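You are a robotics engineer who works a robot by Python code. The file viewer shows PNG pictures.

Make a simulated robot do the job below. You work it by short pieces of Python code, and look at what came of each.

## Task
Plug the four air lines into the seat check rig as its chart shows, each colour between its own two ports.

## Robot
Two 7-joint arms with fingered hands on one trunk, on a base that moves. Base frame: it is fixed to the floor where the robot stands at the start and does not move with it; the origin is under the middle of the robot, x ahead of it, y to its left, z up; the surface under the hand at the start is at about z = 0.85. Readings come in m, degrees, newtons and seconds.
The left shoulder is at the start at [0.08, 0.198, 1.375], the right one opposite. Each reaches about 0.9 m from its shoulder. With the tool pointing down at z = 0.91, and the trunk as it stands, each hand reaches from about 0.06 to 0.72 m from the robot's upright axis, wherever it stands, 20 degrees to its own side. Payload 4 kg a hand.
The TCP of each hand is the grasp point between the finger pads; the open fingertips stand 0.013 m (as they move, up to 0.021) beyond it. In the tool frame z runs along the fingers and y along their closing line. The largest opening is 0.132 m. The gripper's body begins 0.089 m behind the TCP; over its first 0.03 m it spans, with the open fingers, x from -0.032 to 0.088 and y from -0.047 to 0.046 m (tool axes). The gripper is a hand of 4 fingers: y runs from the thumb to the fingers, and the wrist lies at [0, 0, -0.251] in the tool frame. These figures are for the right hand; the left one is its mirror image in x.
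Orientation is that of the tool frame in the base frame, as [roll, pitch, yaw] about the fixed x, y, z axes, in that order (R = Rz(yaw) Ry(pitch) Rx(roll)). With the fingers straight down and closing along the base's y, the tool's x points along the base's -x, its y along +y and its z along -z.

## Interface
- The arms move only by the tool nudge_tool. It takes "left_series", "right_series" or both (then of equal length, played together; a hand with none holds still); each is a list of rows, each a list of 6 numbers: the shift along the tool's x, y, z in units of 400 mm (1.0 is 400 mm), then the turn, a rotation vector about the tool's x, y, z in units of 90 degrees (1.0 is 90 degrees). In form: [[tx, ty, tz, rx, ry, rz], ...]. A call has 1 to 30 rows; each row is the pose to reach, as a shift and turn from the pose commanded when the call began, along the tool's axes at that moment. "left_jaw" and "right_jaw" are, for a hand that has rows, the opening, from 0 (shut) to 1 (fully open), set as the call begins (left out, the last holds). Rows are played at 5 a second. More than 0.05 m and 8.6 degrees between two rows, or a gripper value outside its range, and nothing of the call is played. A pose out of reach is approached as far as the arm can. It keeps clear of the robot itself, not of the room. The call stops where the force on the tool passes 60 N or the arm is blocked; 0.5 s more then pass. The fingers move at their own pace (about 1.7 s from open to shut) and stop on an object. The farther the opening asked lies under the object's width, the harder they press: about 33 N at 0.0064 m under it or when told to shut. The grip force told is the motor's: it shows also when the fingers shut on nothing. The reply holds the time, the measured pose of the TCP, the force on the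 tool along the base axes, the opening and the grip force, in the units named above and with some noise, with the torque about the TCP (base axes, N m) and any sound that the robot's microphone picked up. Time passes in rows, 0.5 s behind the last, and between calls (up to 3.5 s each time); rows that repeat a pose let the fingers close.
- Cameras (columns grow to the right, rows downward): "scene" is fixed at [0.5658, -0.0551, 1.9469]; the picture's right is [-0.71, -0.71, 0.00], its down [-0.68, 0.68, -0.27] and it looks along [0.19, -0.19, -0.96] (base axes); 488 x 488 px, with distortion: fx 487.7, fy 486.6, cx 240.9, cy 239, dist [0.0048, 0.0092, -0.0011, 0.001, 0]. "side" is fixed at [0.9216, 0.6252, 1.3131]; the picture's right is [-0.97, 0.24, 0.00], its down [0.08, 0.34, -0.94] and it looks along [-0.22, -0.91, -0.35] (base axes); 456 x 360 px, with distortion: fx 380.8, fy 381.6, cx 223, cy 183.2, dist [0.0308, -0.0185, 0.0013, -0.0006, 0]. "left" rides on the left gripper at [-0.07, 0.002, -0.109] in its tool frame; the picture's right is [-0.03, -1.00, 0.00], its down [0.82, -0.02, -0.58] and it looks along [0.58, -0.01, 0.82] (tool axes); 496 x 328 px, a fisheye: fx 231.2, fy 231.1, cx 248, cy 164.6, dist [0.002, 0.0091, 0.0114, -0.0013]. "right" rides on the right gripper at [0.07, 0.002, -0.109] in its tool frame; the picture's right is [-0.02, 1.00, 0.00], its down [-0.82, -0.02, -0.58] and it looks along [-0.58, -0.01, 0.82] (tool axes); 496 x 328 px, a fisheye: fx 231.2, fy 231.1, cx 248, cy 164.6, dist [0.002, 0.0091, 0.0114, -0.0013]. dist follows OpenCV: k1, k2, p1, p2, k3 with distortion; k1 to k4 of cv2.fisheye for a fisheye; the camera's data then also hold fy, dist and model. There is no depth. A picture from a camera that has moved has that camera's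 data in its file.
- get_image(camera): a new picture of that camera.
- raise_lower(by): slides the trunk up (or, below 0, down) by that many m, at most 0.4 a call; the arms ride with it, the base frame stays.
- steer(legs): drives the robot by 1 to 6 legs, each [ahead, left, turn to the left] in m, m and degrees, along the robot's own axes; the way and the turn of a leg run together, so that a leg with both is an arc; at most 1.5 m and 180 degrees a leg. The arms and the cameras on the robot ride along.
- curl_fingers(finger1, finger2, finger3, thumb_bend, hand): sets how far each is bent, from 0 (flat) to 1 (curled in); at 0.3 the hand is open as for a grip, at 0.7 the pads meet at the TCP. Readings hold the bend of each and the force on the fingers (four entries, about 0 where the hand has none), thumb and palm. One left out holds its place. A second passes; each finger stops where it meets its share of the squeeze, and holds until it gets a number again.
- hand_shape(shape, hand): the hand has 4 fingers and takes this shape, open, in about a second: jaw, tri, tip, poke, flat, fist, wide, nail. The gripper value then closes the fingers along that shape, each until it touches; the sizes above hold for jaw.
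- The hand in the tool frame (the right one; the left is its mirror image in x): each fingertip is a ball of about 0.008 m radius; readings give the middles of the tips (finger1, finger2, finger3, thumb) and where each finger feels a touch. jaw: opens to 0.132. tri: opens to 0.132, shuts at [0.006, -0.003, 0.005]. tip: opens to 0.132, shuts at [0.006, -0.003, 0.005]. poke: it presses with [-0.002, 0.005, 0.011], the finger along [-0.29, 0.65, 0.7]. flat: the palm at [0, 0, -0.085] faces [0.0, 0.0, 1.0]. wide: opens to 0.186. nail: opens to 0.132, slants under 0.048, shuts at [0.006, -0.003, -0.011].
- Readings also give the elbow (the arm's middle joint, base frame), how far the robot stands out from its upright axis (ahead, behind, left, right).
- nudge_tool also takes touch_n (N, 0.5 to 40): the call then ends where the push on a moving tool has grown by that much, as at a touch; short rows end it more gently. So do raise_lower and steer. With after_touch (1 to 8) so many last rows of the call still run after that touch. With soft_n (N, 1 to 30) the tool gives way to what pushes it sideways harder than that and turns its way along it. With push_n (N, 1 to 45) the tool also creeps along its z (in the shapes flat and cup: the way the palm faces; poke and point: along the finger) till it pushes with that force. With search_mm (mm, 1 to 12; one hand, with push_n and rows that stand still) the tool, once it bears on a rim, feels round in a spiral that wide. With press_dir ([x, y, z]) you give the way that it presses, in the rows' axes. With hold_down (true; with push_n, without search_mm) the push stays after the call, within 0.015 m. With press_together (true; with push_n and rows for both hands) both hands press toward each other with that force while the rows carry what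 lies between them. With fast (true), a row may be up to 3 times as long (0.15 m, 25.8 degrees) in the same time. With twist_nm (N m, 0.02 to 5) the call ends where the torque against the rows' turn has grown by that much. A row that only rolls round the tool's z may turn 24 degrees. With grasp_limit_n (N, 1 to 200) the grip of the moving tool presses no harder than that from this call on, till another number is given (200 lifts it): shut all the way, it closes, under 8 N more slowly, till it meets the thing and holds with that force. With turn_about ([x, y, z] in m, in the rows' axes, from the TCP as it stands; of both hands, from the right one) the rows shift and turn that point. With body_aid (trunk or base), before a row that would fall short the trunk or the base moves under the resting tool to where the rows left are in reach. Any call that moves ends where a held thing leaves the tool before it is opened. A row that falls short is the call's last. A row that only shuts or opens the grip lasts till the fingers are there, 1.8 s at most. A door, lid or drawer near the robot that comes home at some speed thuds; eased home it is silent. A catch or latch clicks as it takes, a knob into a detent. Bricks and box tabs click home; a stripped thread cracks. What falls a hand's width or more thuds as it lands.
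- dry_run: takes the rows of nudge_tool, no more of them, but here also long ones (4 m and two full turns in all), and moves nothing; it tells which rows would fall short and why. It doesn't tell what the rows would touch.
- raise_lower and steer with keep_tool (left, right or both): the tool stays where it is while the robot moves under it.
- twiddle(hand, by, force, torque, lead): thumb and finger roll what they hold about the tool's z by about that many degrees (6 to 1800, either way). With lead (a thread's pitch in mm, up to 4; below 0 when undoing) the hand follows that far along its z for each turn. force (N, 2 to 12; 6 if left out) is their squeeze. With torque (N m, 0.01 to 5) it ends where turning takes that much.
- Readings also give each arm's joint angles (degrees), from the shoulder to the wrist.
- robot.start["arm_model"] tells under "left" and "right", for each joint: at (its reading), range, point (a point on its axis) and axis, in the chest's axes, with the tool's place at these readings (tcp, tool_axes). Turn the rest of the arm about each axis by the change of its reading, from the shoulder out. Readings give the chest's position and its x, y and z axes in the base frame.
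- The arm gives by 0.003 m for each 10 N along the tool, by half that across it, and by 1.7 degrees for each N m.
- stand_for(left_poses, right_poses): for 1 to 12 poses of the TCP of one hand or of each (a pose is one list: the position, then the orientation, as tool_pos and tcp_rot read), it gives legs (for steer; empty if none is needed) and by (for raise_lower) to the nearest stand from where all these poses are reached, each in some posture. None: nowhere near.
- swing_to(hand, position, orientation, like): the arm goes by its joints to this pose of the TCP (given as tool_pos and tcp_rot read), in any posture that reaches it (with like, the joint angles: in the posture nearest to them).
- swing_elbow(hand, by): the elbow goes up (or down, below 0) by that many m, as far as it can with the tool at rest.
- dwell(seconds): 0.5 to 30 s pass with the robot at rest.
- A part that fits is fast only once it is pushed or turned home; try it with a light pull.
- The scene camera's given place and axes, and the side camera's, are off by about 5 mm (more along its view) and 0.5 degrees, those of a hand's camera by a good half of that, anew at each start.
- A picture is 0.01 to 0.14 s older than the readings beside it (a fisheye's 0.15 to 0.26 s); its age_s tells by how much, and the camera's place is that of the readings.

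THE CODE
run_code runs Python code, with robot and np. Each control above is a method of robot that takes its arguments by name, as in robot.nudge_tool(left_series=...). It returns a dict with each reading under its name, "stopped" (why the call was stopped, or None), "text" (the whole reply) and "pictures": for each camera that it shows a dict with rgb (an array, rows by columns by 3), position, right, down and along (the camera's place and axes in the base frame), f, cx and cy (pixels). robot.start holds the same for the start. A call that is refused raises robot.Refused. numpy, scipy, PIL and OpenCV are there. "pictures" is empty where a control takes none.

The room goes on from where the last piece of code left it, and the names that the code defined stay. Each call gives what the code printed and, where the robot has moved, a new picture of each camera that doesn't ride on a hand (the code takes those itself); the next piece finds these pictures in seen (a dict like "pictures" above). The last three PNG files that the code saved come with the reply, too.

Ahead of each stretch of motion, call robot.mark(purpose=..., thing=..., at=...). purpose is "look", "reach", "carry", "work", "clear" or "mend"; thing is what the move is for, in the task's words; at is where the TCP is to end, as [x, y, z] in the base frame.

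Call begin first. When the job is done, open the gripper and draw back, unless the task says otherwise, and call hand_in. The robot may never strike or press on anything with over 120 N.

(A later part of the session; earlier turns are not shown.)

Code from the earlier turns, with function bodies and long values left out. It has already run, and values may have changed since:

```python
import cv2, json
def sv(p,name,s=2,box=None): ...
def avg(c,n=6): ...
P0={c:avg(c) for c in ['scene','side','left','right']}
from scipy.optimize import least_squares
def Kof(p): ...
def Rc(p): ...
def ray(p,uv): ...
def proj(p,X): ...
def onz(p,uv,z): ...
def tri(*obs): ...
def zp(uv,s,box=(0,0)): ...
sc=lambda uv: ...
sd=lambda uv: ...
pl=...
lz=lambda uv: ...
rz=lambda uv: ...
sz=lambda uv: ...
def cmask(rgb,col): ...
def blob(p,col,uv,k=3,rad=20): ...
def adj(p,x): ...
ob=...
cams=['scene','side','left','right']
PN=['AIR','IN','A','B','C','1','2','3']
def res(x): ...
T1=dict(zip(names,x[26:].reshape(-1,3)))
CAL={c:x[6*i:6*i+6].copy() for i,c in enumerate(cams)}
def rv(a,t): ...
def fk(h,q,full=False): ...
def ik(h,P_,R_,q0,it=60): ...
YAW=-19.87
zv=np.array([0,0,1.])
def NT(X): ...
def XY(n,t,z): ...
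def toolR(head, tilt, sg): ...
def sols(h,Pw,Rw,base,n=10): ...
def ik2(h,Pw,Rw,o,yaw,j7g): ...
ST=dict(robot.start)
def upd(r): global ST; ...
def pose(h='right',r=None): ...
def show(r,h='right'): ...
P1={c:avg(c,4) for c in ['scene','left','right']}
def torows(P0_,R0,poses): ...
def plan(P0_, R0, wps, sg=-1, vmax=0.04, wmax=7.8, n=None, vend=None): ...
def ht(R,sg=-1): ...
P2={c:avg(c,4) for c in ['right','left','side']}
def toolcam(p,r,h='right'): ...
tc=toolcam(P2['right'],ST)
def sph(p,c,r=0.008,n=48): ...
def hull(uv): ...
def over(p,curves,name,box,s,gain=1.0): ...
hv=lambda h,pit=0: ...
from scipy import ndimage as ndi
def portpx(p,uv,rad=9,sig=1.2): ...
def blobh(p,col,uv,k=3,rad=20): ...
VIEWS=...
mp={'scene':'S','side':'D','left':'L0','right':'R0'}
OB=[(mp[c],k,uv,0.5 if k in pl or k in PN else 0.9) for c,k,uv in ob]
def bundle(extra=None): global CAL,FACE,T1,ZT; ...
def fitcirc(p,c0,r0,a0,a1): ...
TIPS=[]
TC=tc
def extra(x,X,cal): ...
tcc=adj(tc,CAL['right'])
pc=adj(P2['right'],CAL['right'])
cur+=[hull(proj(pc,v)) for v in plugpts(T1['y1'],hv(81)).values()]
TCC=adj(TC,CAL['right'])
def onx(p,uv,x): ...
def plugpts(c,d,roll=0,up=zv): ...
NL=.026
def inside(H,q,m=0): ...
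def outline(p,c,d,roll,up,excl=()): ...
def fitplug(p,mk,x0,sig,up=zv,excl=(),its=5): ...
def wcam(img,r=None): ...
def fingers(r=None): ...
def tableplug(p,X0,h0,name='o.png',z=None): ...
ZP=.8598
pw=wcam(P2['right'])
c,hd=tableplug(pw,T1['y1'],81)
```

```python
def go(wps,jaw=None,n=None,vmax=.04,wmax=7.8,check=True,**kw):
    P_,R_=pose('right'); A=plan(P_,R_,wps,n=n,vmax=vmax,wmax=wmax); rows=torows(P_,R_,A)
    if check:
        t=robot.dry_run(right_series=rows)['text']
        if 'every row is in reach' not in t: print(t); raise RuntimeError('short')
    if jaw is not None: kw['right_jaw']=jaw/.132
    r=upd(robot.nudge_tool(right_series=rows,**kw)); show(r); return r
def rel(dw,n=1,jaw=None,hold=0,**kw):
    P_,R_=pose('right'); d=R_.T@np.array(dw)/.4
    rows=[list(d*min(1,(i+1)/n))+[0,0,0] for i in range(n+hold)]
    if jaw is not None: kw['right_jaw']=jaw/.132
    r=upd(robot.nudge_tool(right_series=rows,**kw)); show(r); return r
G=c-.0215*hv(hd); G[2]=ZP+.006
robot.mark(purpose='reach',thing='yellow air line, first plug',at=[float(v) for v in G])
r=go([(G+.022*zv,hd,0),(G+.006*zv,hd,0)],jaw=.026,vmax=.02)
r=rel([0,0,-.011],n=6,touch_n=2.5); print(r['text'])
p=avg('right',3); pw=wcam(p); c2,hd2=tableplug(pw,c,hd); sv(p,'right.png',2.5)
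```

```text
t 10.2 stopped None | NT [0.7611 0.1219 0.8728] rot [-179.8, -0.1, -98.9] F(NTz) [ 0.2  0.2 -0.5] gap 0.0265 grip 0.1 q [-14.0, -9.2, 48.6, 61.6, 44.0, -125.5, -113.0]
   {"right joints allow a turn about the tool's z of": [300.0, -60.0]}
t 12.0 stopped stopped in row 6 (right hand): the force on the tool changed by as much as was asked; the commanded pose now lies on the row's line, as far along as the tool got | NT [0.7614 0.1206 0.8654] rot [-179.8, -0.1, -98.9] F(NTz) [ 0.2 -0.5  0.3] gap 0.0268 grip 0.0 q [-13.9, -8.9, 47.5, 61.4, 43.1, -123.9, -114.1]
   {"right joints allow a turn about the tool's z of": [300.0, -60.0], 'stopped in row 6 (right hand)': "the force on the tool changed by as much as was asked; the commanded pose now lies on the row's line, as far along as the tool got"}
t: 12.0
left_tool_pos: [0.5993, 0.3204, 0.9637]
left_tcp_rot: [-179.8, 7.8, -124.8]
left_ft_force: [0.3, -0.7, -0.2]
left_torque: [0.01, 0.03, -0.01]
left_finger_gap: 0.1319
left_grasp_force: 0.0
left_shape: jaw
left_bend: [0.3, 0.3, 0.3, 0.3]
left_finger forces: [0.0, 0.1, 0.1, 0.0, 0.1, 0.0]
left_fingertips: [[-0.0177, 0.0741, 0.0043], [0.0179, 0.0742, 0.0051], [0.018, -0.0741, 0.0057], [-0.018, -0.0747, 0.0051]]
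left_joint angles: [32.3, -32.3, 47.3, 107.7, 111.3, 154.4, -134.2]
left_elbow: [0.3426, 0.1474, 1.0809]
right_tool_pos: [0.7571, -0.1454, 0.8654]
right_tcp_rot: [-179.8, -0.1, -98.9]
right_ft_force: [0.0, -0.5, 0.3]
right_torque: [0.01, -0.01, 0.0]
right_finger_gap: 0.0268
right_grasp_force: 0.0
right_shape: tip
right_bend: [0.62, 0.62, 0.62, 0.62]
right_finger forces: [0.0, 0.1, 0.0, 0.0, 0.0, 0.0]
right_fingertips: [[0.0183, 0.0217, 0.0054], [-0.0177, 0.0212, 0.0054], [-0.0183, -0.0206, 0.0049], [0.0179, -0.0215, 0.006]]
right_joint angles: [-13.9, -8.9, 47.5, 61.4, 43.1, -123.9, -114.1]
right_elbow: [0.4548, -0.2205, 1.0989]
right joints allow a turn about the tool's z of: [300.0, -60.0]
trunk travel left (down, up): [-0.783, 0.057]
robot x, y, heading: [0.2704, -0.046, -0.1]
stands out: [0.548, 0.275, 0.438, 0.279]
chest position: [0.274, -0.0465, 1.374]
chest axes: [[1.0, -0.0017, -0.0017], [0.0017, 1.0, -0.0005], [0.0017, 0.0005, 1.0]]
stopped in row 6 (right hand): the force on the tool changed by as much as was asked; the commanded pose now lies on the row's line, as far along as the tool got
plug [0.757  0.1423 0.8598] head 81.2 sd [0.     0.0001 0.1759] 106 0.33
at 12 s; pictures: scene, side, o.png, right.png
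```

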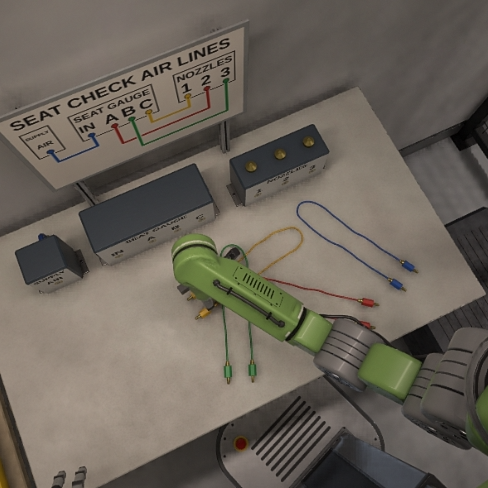

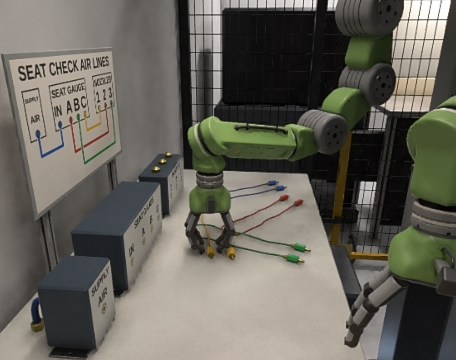

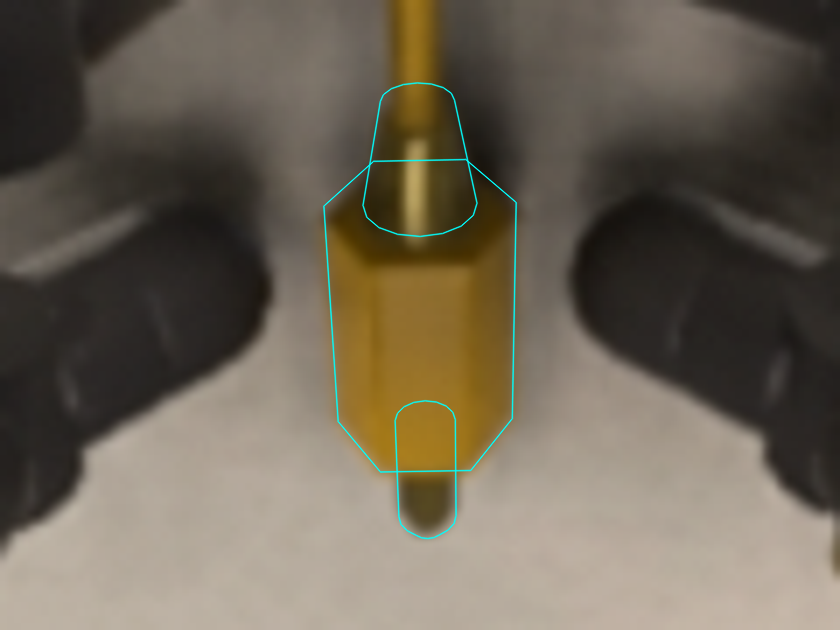

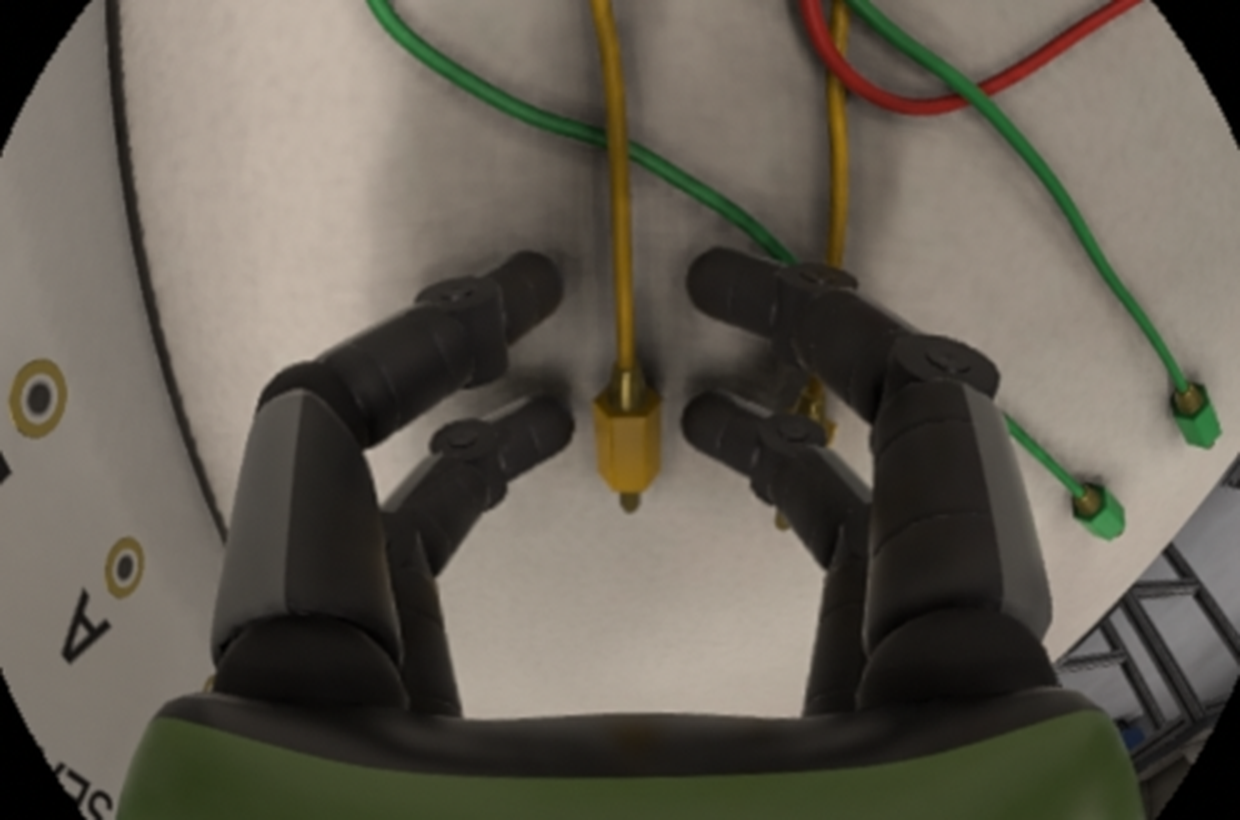

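```python
P3=p; ST3=dict(ST)
r=rel([0,0,0],n=1,jaw=.006,hold=3)
def fing(r=None):
    r=r or ST; print({k[6:]:v for k,v in r.items() if k.startswith('right') and any(s in k for s in('finger','bend','touch','torque','feel'))})
fing()
p=avg('right',3); sv(p,'right.png',5,(150,70,350,250))
```

```text
t 13.9 stopped None | NT [0.7604 0.1211 0.8656] rot [-179.6, 0.1, -99.0] F(NTz) [-0.7  0.5  3.4] gap 0.0106 grip 4.8 q [-13.9, -9.0, 47.5, 61.5, 43.1, -123.9, -114.1]
   {"right joints allow a turn about the tool's z of": [300.0, -60.0]}
{'torque': [0.06, -0.02, 0.06], 'finger_gap': 0.0106, 'bend': [0.71, 0.67, 0.67, 0.67], 'finger forces': [0.1, 5.0, 4.8, 0.1, 0.0, 0.1], 'fingertips': [[0.0182, 0.0068, 0.0027], [-0.0182, 0.0127, 0.0049], [-0.0184, -0.0142, 0.0042], [0.0182, -0.0091, 0.0042]], 'touch': [None, [-0.0181, 0.0086, 0.0084], [-0.0177, -0.0092, 0.0079], None]}
at 14 s; pictures: scene, side, right.png
```

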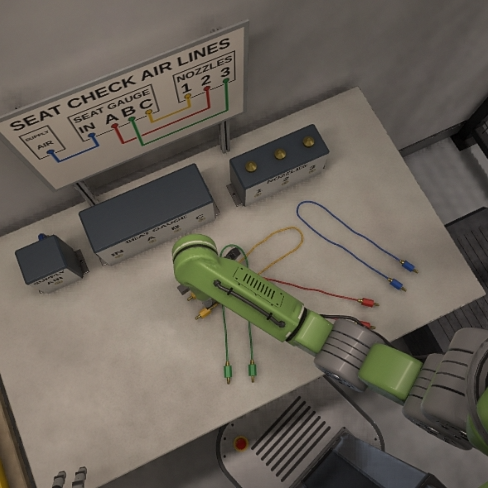

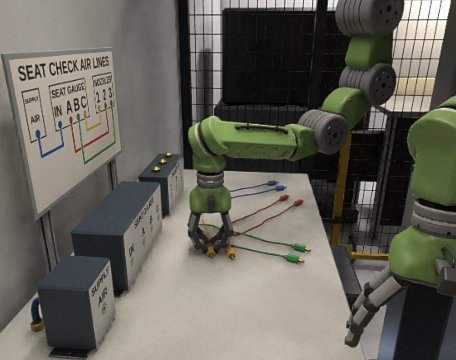

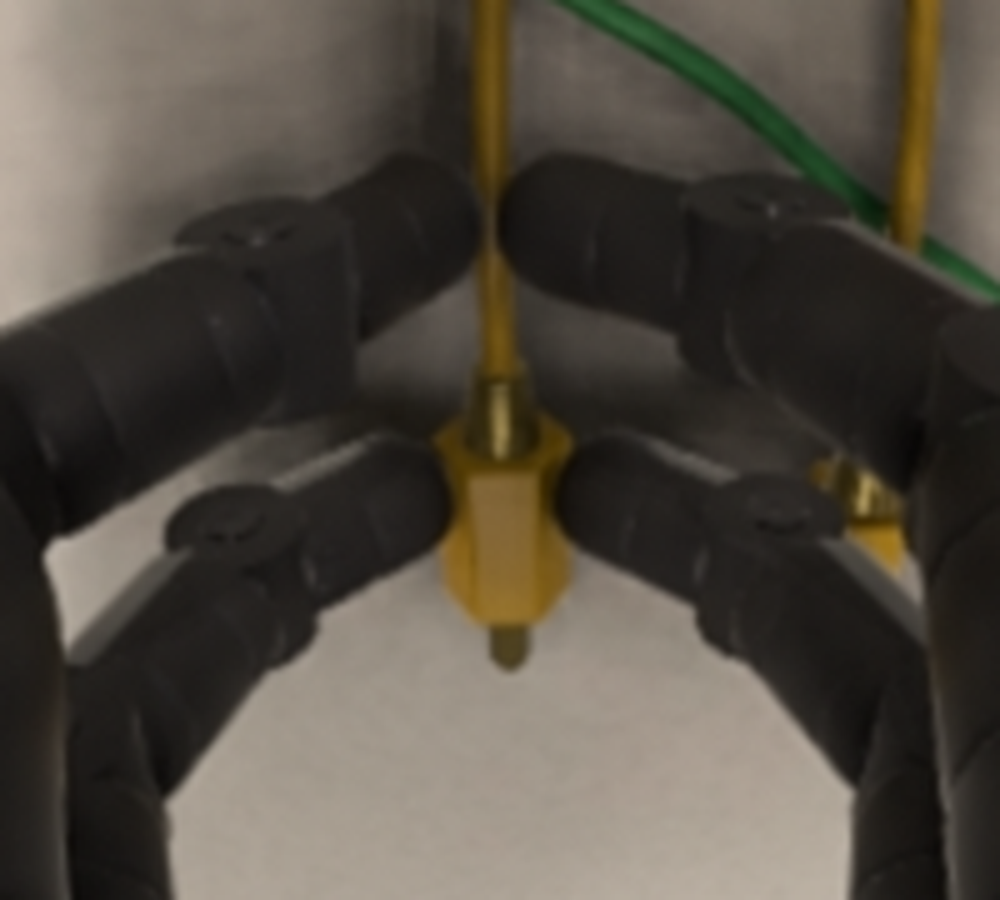

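```python
robot.mark(purpose='mend',thing='yellow air line, first plug',at=[float(G[0]),float(G[1]),0.863])
r=rel([0,0,0],n=1,jaw=.021,hold=1); fing()
r=rel([0,0,0],n=1,hold=4,push_n=4); fing(); print(r['text'].split('chest axes')[1])
p=avg('right',3); sv(p,'right.png',5,(150,70,350,250))
```

```text
t 15.6 stopped None | NT [0.7601 0.1211 0.8651] rot [-179.6, 0.0, -98.9] F(NTz) [ 0.  -0.1  2. ] gap 0.0215 grip 0.1 q [-13.9, -8.9, 47.5, 61.4, 43.1, -123.9, -114.0]
   {"right joints allow a turn about the tool's z of": [300.0, -60.0]}
{'torque': [0.04, 0.07, -0.05], 'finger_gap': 0.0215, 'bend': [0.63, 0.63, 0.64, 0.64], 'finger forces': [0.0, 2.1, 0.1, 0.1, 0.0, 0.0], 'fingertips': [[0.0182, 0.0184, 0.0054], [-0.0181, 0.0191, 0.0052], [-0.0183, -0.0193, 0.0045], [0.0181, -0.018, 0.0053]], 'touch': [None, [-0.0198, 0.0184, 0.0151], None, None]}
t 16.8 stopped None | NT [0.7606 0.1206 0.865 ] rot [-179.7, 0.0, -98.9] F(NTz) [-1.5 -0.1  4.2] gap 0.0214 grip 0.1 q [-13.9, -8.8, 47.4, 61.3, 43.1, -123.9, -114.1]
   {"right joints allow a turn about the tool's z of": [300.0, -60.0]}
{'torque': [0.05, 0.08, 0.0], 'finger_gap': 0.0214, 'bend': [0.64, 0.64, 0.64, 0.64], 'finger forces': [1.0, 2.9, 0.1, 0.1, 0.0, 0.0], 'fingertips': [[0.0182, 0.0184, 0.0054], [-0.0181, 0.0191, 0.0052], [-0.018, -0.0188, 0.0044], [0.0181, -0.018, 0.0053]], 'touch': [[0.0175, 0.0188, 0.0139], [-0.018, 0.0182, 0.0147], None, None]}
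: [[1.0, -0.0017, -0.0008], [0.0017, 1.0, -0.0006], [0.0008, 0.0006, 1.0]]
at 17 s; pictures: scene, side, right.png
```

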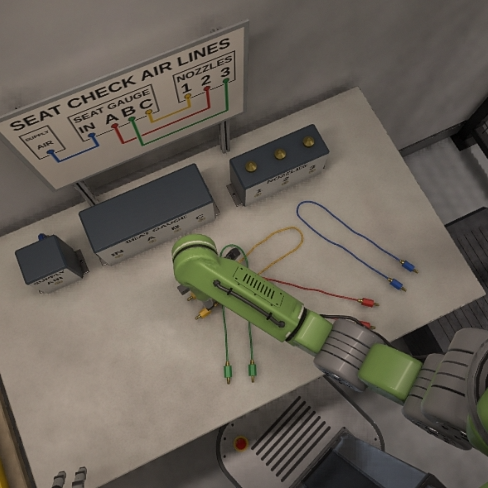

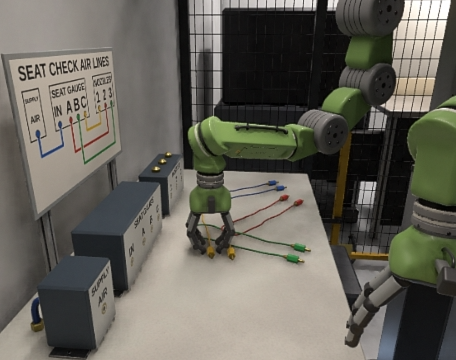

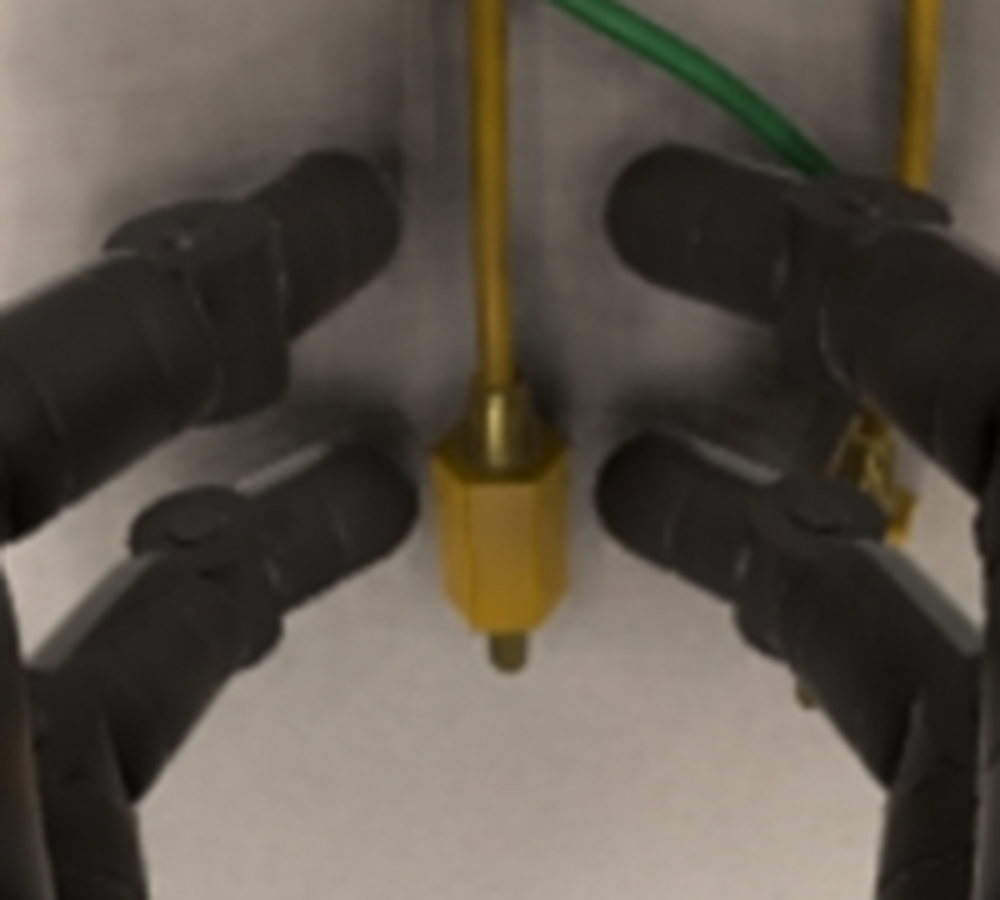

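```python
robot.mark(purpose='mend',thing='yellow air line, first plug',at=[float(G[0]),float(G[1]),0.895])
r=rel([0,0,.03],n=3)
r=upd(robot.hand_shape(shape='nail',hand='right')); fing()
r=rel([0,0,0],n=1,jaw=.026,hold=1); fing()
p=avg('right',3); sv(p,'right.png',2.5); sv(avg('side',4),'side_z.png',8,(160,170,270,280))
```

```text
t 17.8 stopped None | NT [0.76   0.1191 0.893 ] rot [-179.7, -0.1, -98.8] F(NTz) [ 0.   0.5 -1.2] gap 0.021 grip 0.1 q [-13.9, -10.7, 52.5, 61.9, 46.7, -129.9, -110.3]
   {"right joints allow a turn about the tool's z of": [290.0, -70.0]}
{'torque': [-0.01, 0.02, -0.01], 'finger_gap': 0.131, 'bend': [0.31, 0.31, 0.31, 0.31], 'finger forces': [0.0, 0.1, 0.1, 0.1, 0.0, 0.1], 'fingertips': [[0.0177, 0.0719, 0.0061], [-0.018, 0.0726, 0.0056], [-0.0177, -0.0731, 0.0063], [0.0188, -0.075, 0.0062]], 'touch': [[0.0175, 0.0188, 0.0139], [-0.018, 0.0182, 0.0147], None, None]}
t 21.4 stopped None | NT [0.7601 0.1193 0.8928] rot [-179.7, -0.1, -98.9] F(NTz) [-0.7  0.2  0.1] gap 0.0228 grip 0.1 q [-13.9, -10.6, 52.5, 61.8, 46.8, -129.9, -110.3]
   {"right joints allow a turn about the tool's z of": [290.0, -70.0]}
{'torque': [-0.02, 0.0, 0.0], 'finger_gap': 0.0228, 'bend': [0.68, 0.68, 0.68, 0.51], 'finger forces': [0.0, 0.0, 0.0, 0.0, 0.0, 0.1], 'fingertips': [[0.018, 0.02, -0.012], [-0.0191, 0.0204, -0.0111], [-0.0183, -0.0195, -0.011], [0.0179, -0.0214, -0.0114]], 'touch': [[0.0175, 0.0188, 0.0139], [-0.018, 0.0182, 0.0147], None, None]}
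at 21 s; pictures: scene, side, right.png, side_z.png
```

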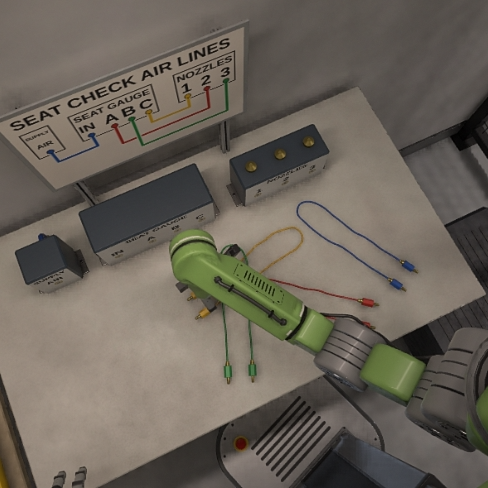

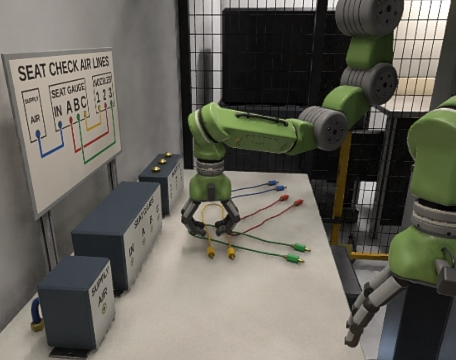

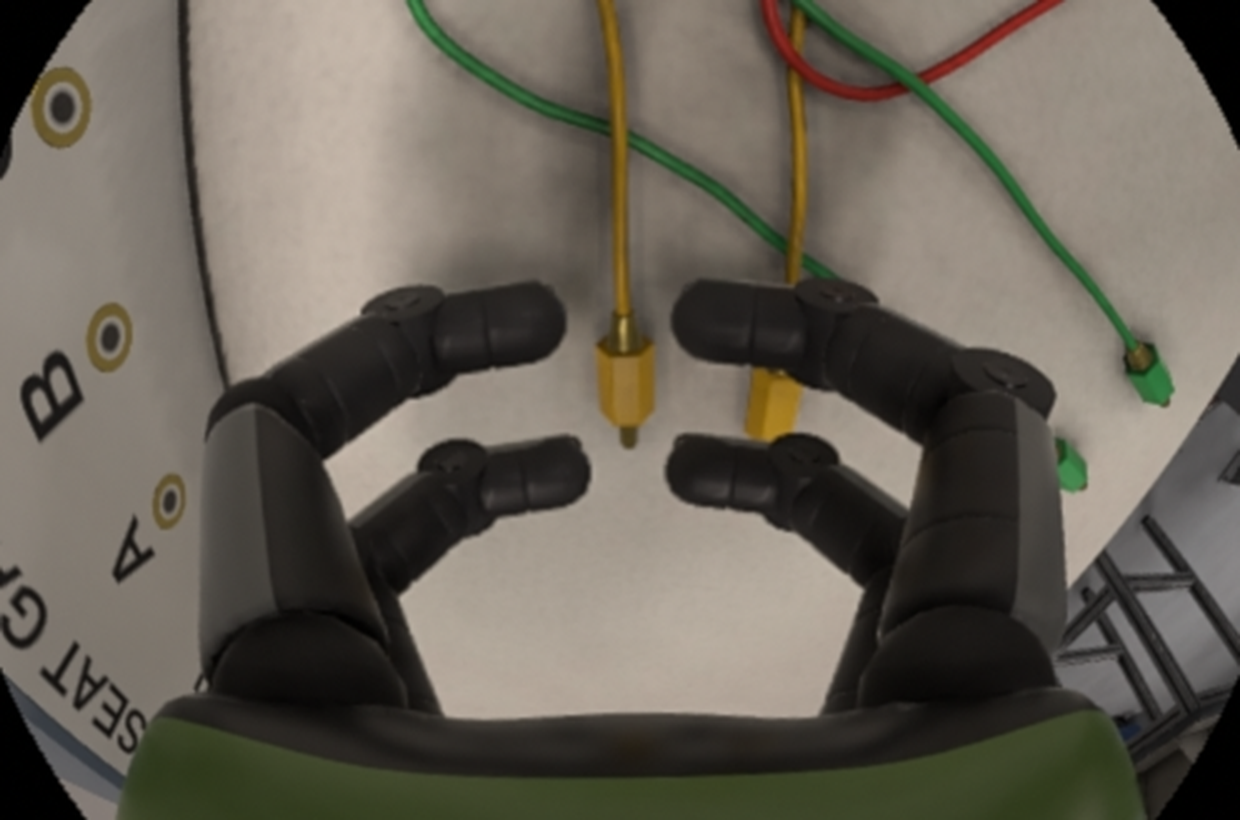

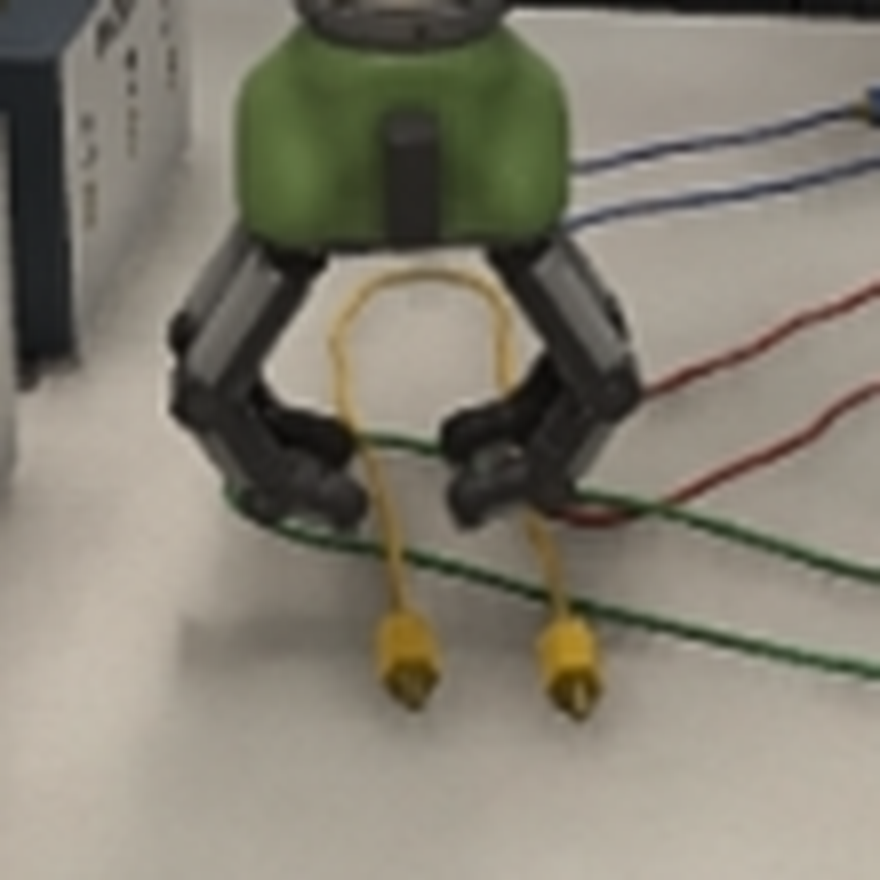

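```python
def two(uvr,uvf):
    s=least_squares(lambda x:np.r_[proj(TCC,np.array([.018+x[2],x[0],x[1]]))-zp(uvr,2.5),proj(TCC,np.array([-.018+x[2],x[0],x[1]]))-zp(uvf,2.5),(x[2]-.008)/.001],[.04,-.018,.008]); return s.x,s.fun
print(two((835,295),(803,450))); print(two((402,300),(452,455)))
def fingers(r=None):
    r=r or ST; E=[]
    for t in r['right_fingertips']:
        t=np.array(t); E.append(hull(np.vstack([sph(TCC,t,.0085),sph(TCC,t+np.array([0,np.sign(t[1])*.02,-.007]),.01)])))
    return E
ZP=.8575
P4=p; pw=wcam(p); c,hd=tableplug(pw,c2,81,z=ZP)
VIEWS['R3']=('right',P3); VIEWS['R4']=('right',P4)
for v,k,uv in [('R3','B',(38,398)),('R3','A',(125,567)),('R4','C',(61,107)),('R4','B',(109,337)),('R4','A',(169,501))]:
    pass
for v,uv in [('R3',(38,398)),('R3',(125,567)),('R4',(61,107)),('R4',(109,337)),('R4',(169,501))]:
    q=portpx(VIEWS[v][1],np.array(zp(uv,2.5)),3); pp_={k:proj(adj(VIEWS[v][1],CAL['right']),T1[k]) for k in 'ABC'}
    k=min(pp_,key=lambda k:np.linalg.norm(pp_[k]-q)); print(v,k,q,pp_[k]); OB.append((v,k,q,.25))
over(p,[sph(TCC,np.array(t)) for t in ST['right_fingertips']],'o2.png',(150,90,350,210),7,1.6)
```

```text
(array([ 0.0376, -0.0165,  0.0075]), array([-0.5865, -0.6382,  0.7182,  0.5486, -0.5354]))
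(array([-0.0383, -0.0171,  0.0083]), array([ 2.4479, -0.2063, -2.8284,  0.5382,  0.2888]))
plug [0.7561 0.1423 0.8575] head 82.1 sd [0.     0.0001 0.2006] 101 0.26
R3 B [ 15.1691 158.9842] [ 13.6695 155.6066]
R3 A [ 49.5285 226.6473] [ 47.8952 224.3293]
R4 C [24.4967 42.5951] [24.1914 39.5137]
R4 B [ 43.6451 134.6176] [ 42.741  130.5388]
R4 A [ 67.4374 200.1546] [ 66.3808 197.1042]
at 21 s; pictures: o.png, o2.png
```

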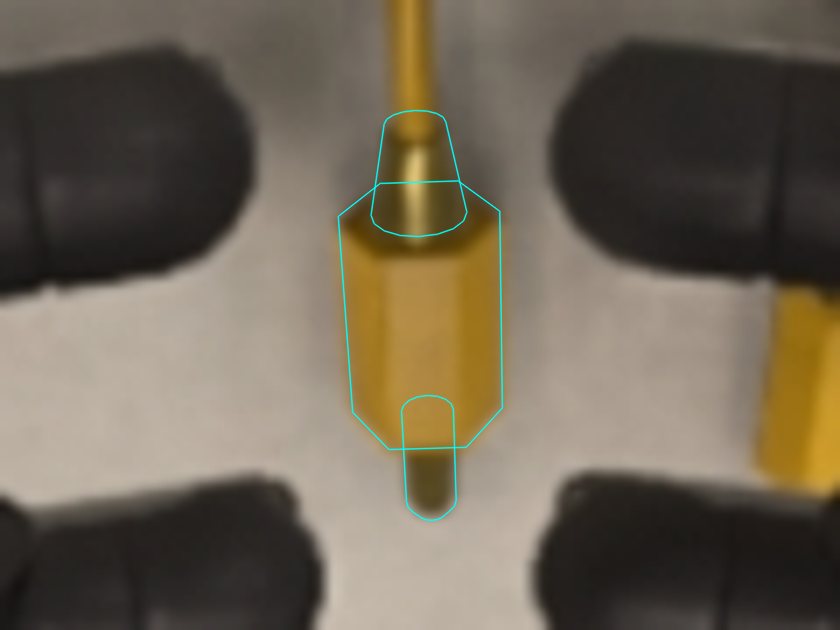

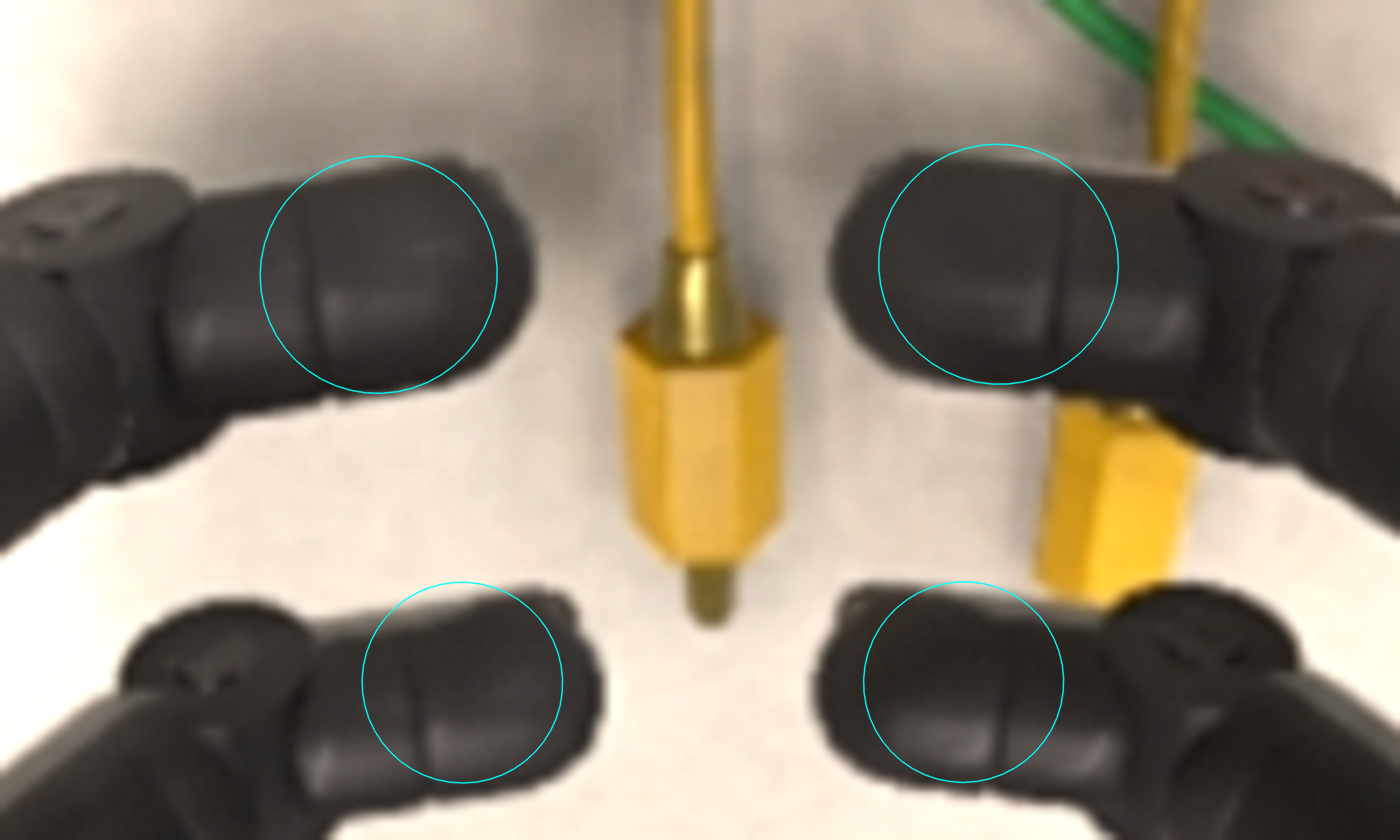

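```python
g=robot.get_image(camera='right'); print({k:v for k,v in g.items() if k!='pictures'})
def extra(x,X,cal):
    c=adj(TC,cal['right']); e=np.array([proj(c,a)-b for a,b in TIPS])
    return list((e[:,0].reshape(2,2).mean(1))/.4)+list(e[:,1].reshape(2,2).mean(1)/2.5)+[(e[0,1]-e[1,1])/.7,(e[2,1]-e[3,1])/.7,(x[24]-.8572)/.0007]
OB.append(('R3','y1',proj(wcam(P3,ST3),c2),.4))
so=bundle(extra)
for o in OB:
    if o[0][0] in 'R': print(o[0],o[1],(proj(adj(VIEWS[o[0]][1],CAL[VIEWS[o[0]][0]]),T1[o[1]])-o[2]).round(1),end='; ')
print(); print(so.x[28+3*len(T1):].reshape(-1,6)*np.array([1000]*3+[57.3]*3))
print(adj(TC,CAL['right'])['position'])
print(toolcam(P3,ST3)['position'],toolcam(P4,ST)['position'])
```

```text
{'stopped': None, 'text': 'taken', 'taken': ''}
cost 40.77488731952191 120
scene [ 0.0032 -0.001   0.0011] [ 0.352   0.3576 -0.0619] sd [0.0037 0.0036 0.0025]
side [0.0035 0.0004 0.002 ] [-0.2115  0.2207 -0.0976] sd [0.0026 0.0022 0.0028]
left [ 0.0001 -0.0006  0.0015] [-0.0765  0.387  -0.2969] sd [0.0011 0.0013 0.0011]
right [0.0006 0.0025 0.0046] [ 0.1699 -0.1963 -0.0432] sd [0.0004 0.0009 0.0009]
plug z, port z, face, yaw [ 0.8576  0.8981  0.8974 -0.1984] [0.0007 0.001  0.0008 0.0015]
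AIR [0.8971 0.4061 0.8981]; IN [0.8972 0.2658 0.8981]; A [0.8973 0.1853 0.8982]; B [0.8973 0.1254 0.8982]; C [0.8974 0.0653 0.8981]; 1 [ 0.8974 -0.0758  0.898 ]; 2 [ 0.8974 -0.1451  0.8981]; 3 [ 0.8975 -0.2145  0.8982]; y1 [0.7566 0.1424 0.8576]; y2 [0.7103 0.143  0.8577]; g1 [0.5707 0.1518 0.8575]; g2 [0.5524 0.1031 0.8576]; r1 [ 0.573  -0.1948  0.8577]; r2 [ 0.5326 -0.1631  0.8577]; b1 [ 0.6073 -0.3187  0.8576]; b2 [ 0.5829 -0.2732  0.8576]; 
R0 b1 [-0.2 -0.8]; R0 b2 [ 0.  -0.8]; R0 r1 [-0.  -1.1]; R0 r2 [ 0.3 -1.5]; R1 1 [-0.3  0. ]; R1 2 [-0.3 -0.1]; R1 3 [-0.3 -0.2]; R2 A [0.1 2.2]; R2 B [-0.1  2.8]; R2 C [-0.6  1.6]; R2 y1 [-0.3  1. ]; R2 g1 [-0.4  0.8]; R2 g2 [-0.3  0.1]; R1 y1 [-0.6 -0.3]; R1 y2 [-0.6 -0.3]; R3 B [-0.7 -0.4]; R3 A [-0.7 -0.3]; R4 C [ 0.  -1.4]; R4 B [-0.2 -1.6]; R4 A [-0.2 -1.3]; R3 y1 [-0.7  0.8]; 
[[ 0.0693 -0.4396 -0.3842  0.1242  0.0476  0.0336]
 [ 0.0185 -0.4511 -0.0903  0.1365  0.0014 -0.0339]
 [-0.0666  0.4073  0.4094 -0.1469  0.0155 -0.0905]
 [-0.0993 -0.0807  0.0663  0.0063 -0.0673 -0.0144]
 [-0.0674  0.8935  0.2958 -0.086   0.0184 -0.2431]
 [-0.2554  0.0888 -0.183  -0.0447 -0.0452  0.1399]
 [-0.1386 -0.6474 -0.0631  0.0863 -0.0122  0.0618]]
[ 0.0655  0.0008 -0.1063]
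[ 0.0701  0.0016 -0.1085] [ 0.068   0.0006 -0.1103]
at 21 s; pictures: none, as the robot has not moved
```

```python
tcs=[toolcam(P0['right'],robot.start),toolcam(P2['right'],{'right_tool_pos':[0.7583,-0.1212,0.9248],'right_tcp_rot':[179.8,-0.1,-99.0]}),toolcam(P3,ST3),toolcam(P4,ST)]
for t in tcs: print(t['position'],t['right'],t['down'],t['along'])
TC=dict(tc); TC['position']=np.array([.07,.0017,-.109])
for k in('right','down','along'): TC[k]=np.mean([t[k] for t in tcs],0)
import inspect
def bundle(extra=None):
    global T1,CAL
    vn=[v for v in VIEWS if VIEWS[v][0] in('left','right')]; names=list(T1); nX=3*len(names)
    def res(x):
        cal={c:x[6*i:6*i+6] for i,c in enumerate(cams)}; X=dict(zip(names,x[28:28+nX].reshape(-1,3))); e=x[28+nX:].reshape(-1,6); r=[]
        C={v:adj(p,cal[c]+(e[vn.index(v)] if v in vn else 0)) for v,(c,p) in VIEWS.items()}
        for v in VIEWS:
            o=[o for o in OB if o[0]==v]
            if o: r+=list(((np.atleast_2d(proj(C[v],np.array([X[a[1]] for a in o])))-np.array([a[2] for a in o]))/np.array([[a[3]] for a in o])).ravel())
        for i,c in enumerate(cams):
            s=1 if i<2 else .6
            r+=list(x[6*i:6*i+3]/(np.array([.004,.004,.007])*s))+list(x[6*i+3:6*i+6]/(np.radians(.45)*s))
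        r+=list((e/np.array([.0009]*3+[np.radians(.15)]*3)).ravel())
        for k in pl: r.append((X[k][2]-x[24])/.0003)
        n_=hv(x[27]*100)
        for k in PN: r+=[(X[k][2]-x[25])/.0003,(X[k]@n_-x[26])/.0003]
        if extra: r+=extra(x,X,cal)
        return np.array(r)
    x0=np.r_[np.concatenate([CAL[c] for c in cams]),.858,.896,.8967,YAW/100,np.array([T1[k] for k in names]).ravel(),np.zeros(6*len(vn))]
    so=least_squares(res,x0,x_scale=.003,loss='soft_l1',f_scale=2,max_nfev=25); x=so.x
    sd_=np.sqrt(np.diag(np.linalg.inv(so.jac.T@so.jac))); print('cost',so.cost,len(so.fun)-len(x0))
    print('right',x[18:21],np.degrees(x[21:24]),'sd',sd_[18:21]); print('plug z, port z, face, yaw',x[24:28],sd_[24:28])
    T1=dict(zip(names,x[28:28+nX].reshape(-1,3))); CAL={c:x[6*i:6*i+6].copy() for i,c in enumerate(cams)}
    for k in PN+list(pl): print(k,NT(T1[k]),end='; ')
    print(); return so
def extra(x,X,cal):
    c=adj(TC,cal['right']); e=np.array([proj(c,a)-b for a,b in TIPS])
    return list((e[:,0].reshape(2,2).mean(1))/.4)+list(e[:,1].reshape(2,2).mean(1)/2.)+[(e[0,1]-e[1,1])/.7,(e[2,1]-e[3,1])/.7,(x[24]-.8572)/.0007]
so=bundle(extra); TCC=adj(TC,CAL['right']); print(TCC['position'])
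p=avg('right',3); pw=wcam(p); c,hd=tableplug(pw,c2,81,z=.857)
over(p,[sph(TCC,np.array(t)) for t in ST['right_fingertips']],'o2.png',(150,90,350,210),7,1.6)
P_,R_=pose(); print('plug in tool',R_.T@(c-P_))
```

```text
[ 0.0699  0.0002 -0.1087] [-0.0258  0.9997  0.0016] [-0.8169 -0.0201 -0.5765] [-0.5762 -0.0161  0.8172]
[ 0.0702  0.0003 -0.1086] [-0.0235  0.9997 -0.0013] [-0.8162 -0.0199 -0.5775] [-0.5774 -0.0127  0.8165]
[ 0.0701  0.0016 -0.1085] [-0.0266  0.9997  0.0005] [-0.8162 -0.0215 -0.5775] [-0.5772 -0.0157  0.8165]
[ 0.068   0.0006 -0.1103] [-0.0287  0.9996 -0.0001] [-0.8164 -0.0235 -0.5771] [-0.5768 -0.0166  0.8167]
cost 33.16350340377859 119
right [-0.0005  0.0027  0.0045] [ 0.0945 -0.1473 -0.0614] sd [0.0004 0.0008 0.0011]
plug z, port z, face, yaw [ 0.8576  0.8982  0.8985 -0.1983] [0.0007 0.001  0.0009 0.0015]
AIR [0.8982 0.4069 0.8982]; IN [0.8983 0.2664 0.8982]; A [0.8984 0.1858 0.8982]; B [0.8984 0.1258 0.8982]; C [0.8984 0.0657 0.8982]; 1 [ 0.8985 -0.076   0.8981]; 2 [ 0.8986 -0.1455  0.8981]; 3 [ 0.8986 -0.215   0.8982]; y1 [0.7576 0.1429 0.8576]; y2 [0.7111 0.1433 0.8577]; g1 [0.5717 0.1523 0.8575]; g2 [0.5533 0.1034 0.8576]; r1 [ 0.5736 -0.1951  0.8577]; r2 [ 0.533  -0.1634  0.8577]; b1 [ 0.6079 -0.3192  0.8576]; b2 [ 0.5835 -0.2737  0.8576]; 
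[ 0.0652  0.0011 -0.1069]
plug [0.7562 0.1417 0.857 ] head 81.9 sd [0.     0.0001 0.2074] 101 0.27
plug in tool [-0.0228 -0.0002  0.0358]
at 21 s; pictures: o.png, o2.png
```

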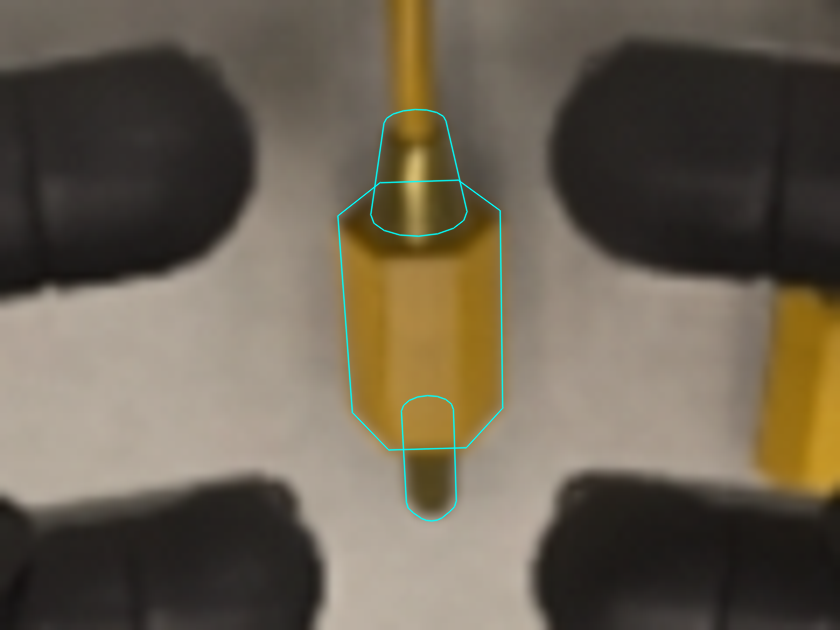

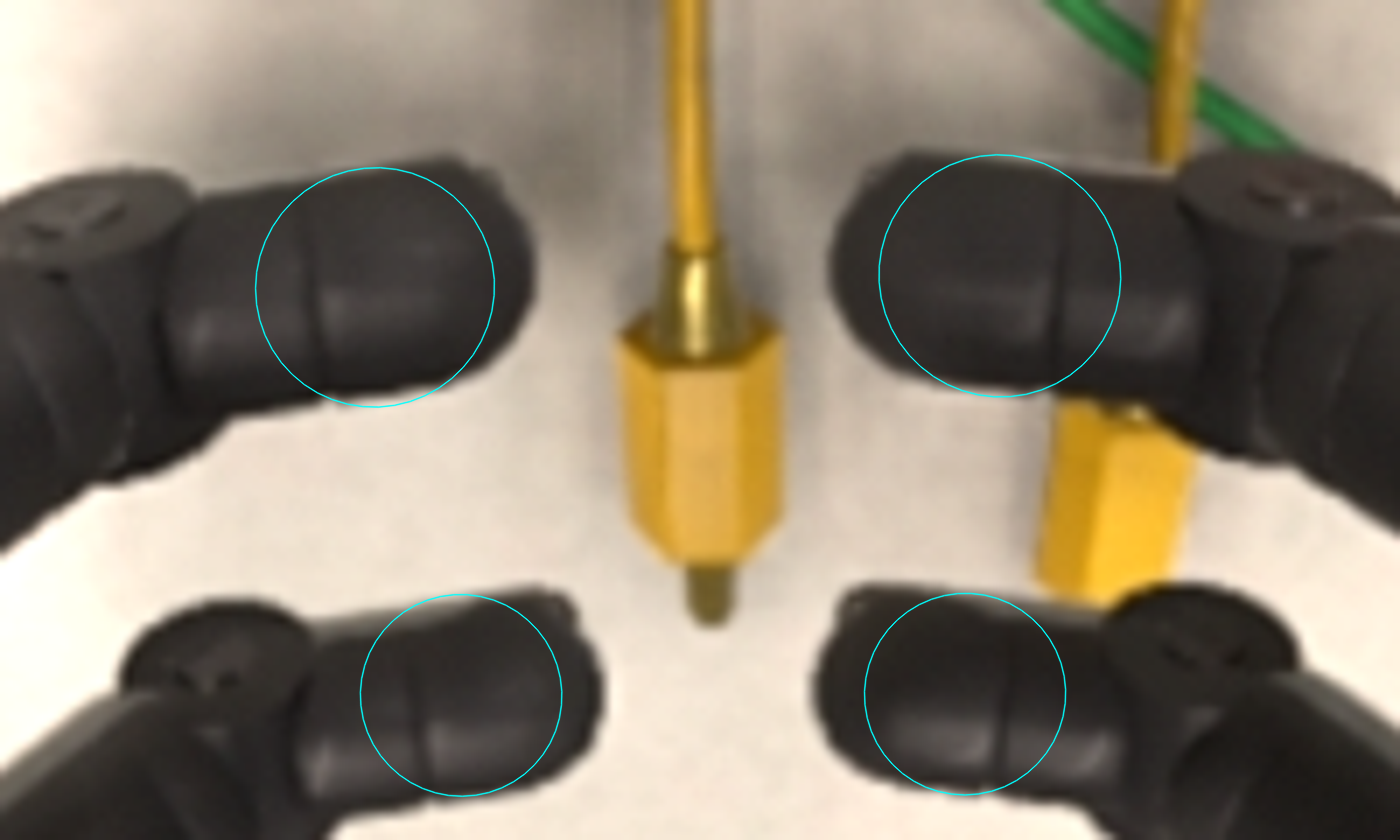

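```python
G=c-.0212*hv(hd)-.0004*R_[:,1]; G[2]=.848
robot.mark(purpose='reach',thing='yellow air line, first plug',at=[float(v) for v in G])
r=go([(G+.012*zv,hd,0)],vmax=.02); fing()
r=rel([0,0,-.016],n=7,touch_n=4); fing()
p=avg('right',3); sv(p,'right.png',5,(130,90,370,270))
```

```text
t 22.5 stopped None | NT [0.7631 0.1239 0.861 ] rot [-180.0, -0.1, -97.9] F(NTz) [ 0.4 -0.1 -0.2] gap 0.0241 grip 0.1 q [-14.0, -8.0, 46.7, 60.5, 42.6, -123.2, -115.4]
   {"right joints allow a turn about the tool's z of": [300.0, -60.0]}
{'torque': [0.01, 0.0, -0.04], 'finger_gap': 0.0241, 'bend': [0.68, 0.68, 0.68, 0.51], 'finger forces': [0.1, 0.0, 0.1, 0.0, 0.0, 0.0], 'fingertips': [[0.018, 0.02, -0.012], [-0.0184, 0.0208, -0.0111], [-0.0187, -0.0209, -0.0108], [0.0179, -0.0214, -0.0114]], 'touch': [[0.0175, 0.0188, 0.0139], [-0.018, 0.0182, 0.0147], None, None]}
t 23.9 stopped stopped in row 4 (right hand): the force on the tool changed by as much as was asked; the commanded pose now lies on the row's line, as far along as the tool got | NT [0.762  0.1227 0.8555] rot [179.8, 0.1, -97.8] F(NTz) [0.2 0.3 0.6] gap 0.0251 grip 0.0 q [-13.9, -7.5, 46.0, 60.1, 42.3, -122.1, -116.1]
   {"right joints allow a turn about the tool's z of": [300.0, -60.0], 'stopped in row 4 (right hand)': "the force on the tool changed by as much as was asked; the commanded pose now lies on the row's line, as far along as the tool got"}
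{'torque': [0.01, 0.04, 0.02], 'finger_gap': 0.0251, 'bend': [0.68, 0.67, 0.68, 0.52], 'finger forces': [0.0, 0.8, 0.1, 0.1, 0.1, 0.0], 'fingertips': [[0.018, 0.02, -0.012], [-0.0184, 0.0208, -0.0111], [-0.0187, -0.0209, -0.0108], [0.0179, -0.0214, -0.0114]], 'touch': [None, [-0.0183, 0.0437, -0.0103], None, None]}
at 24 s; pictures: scene, side, right.png
```

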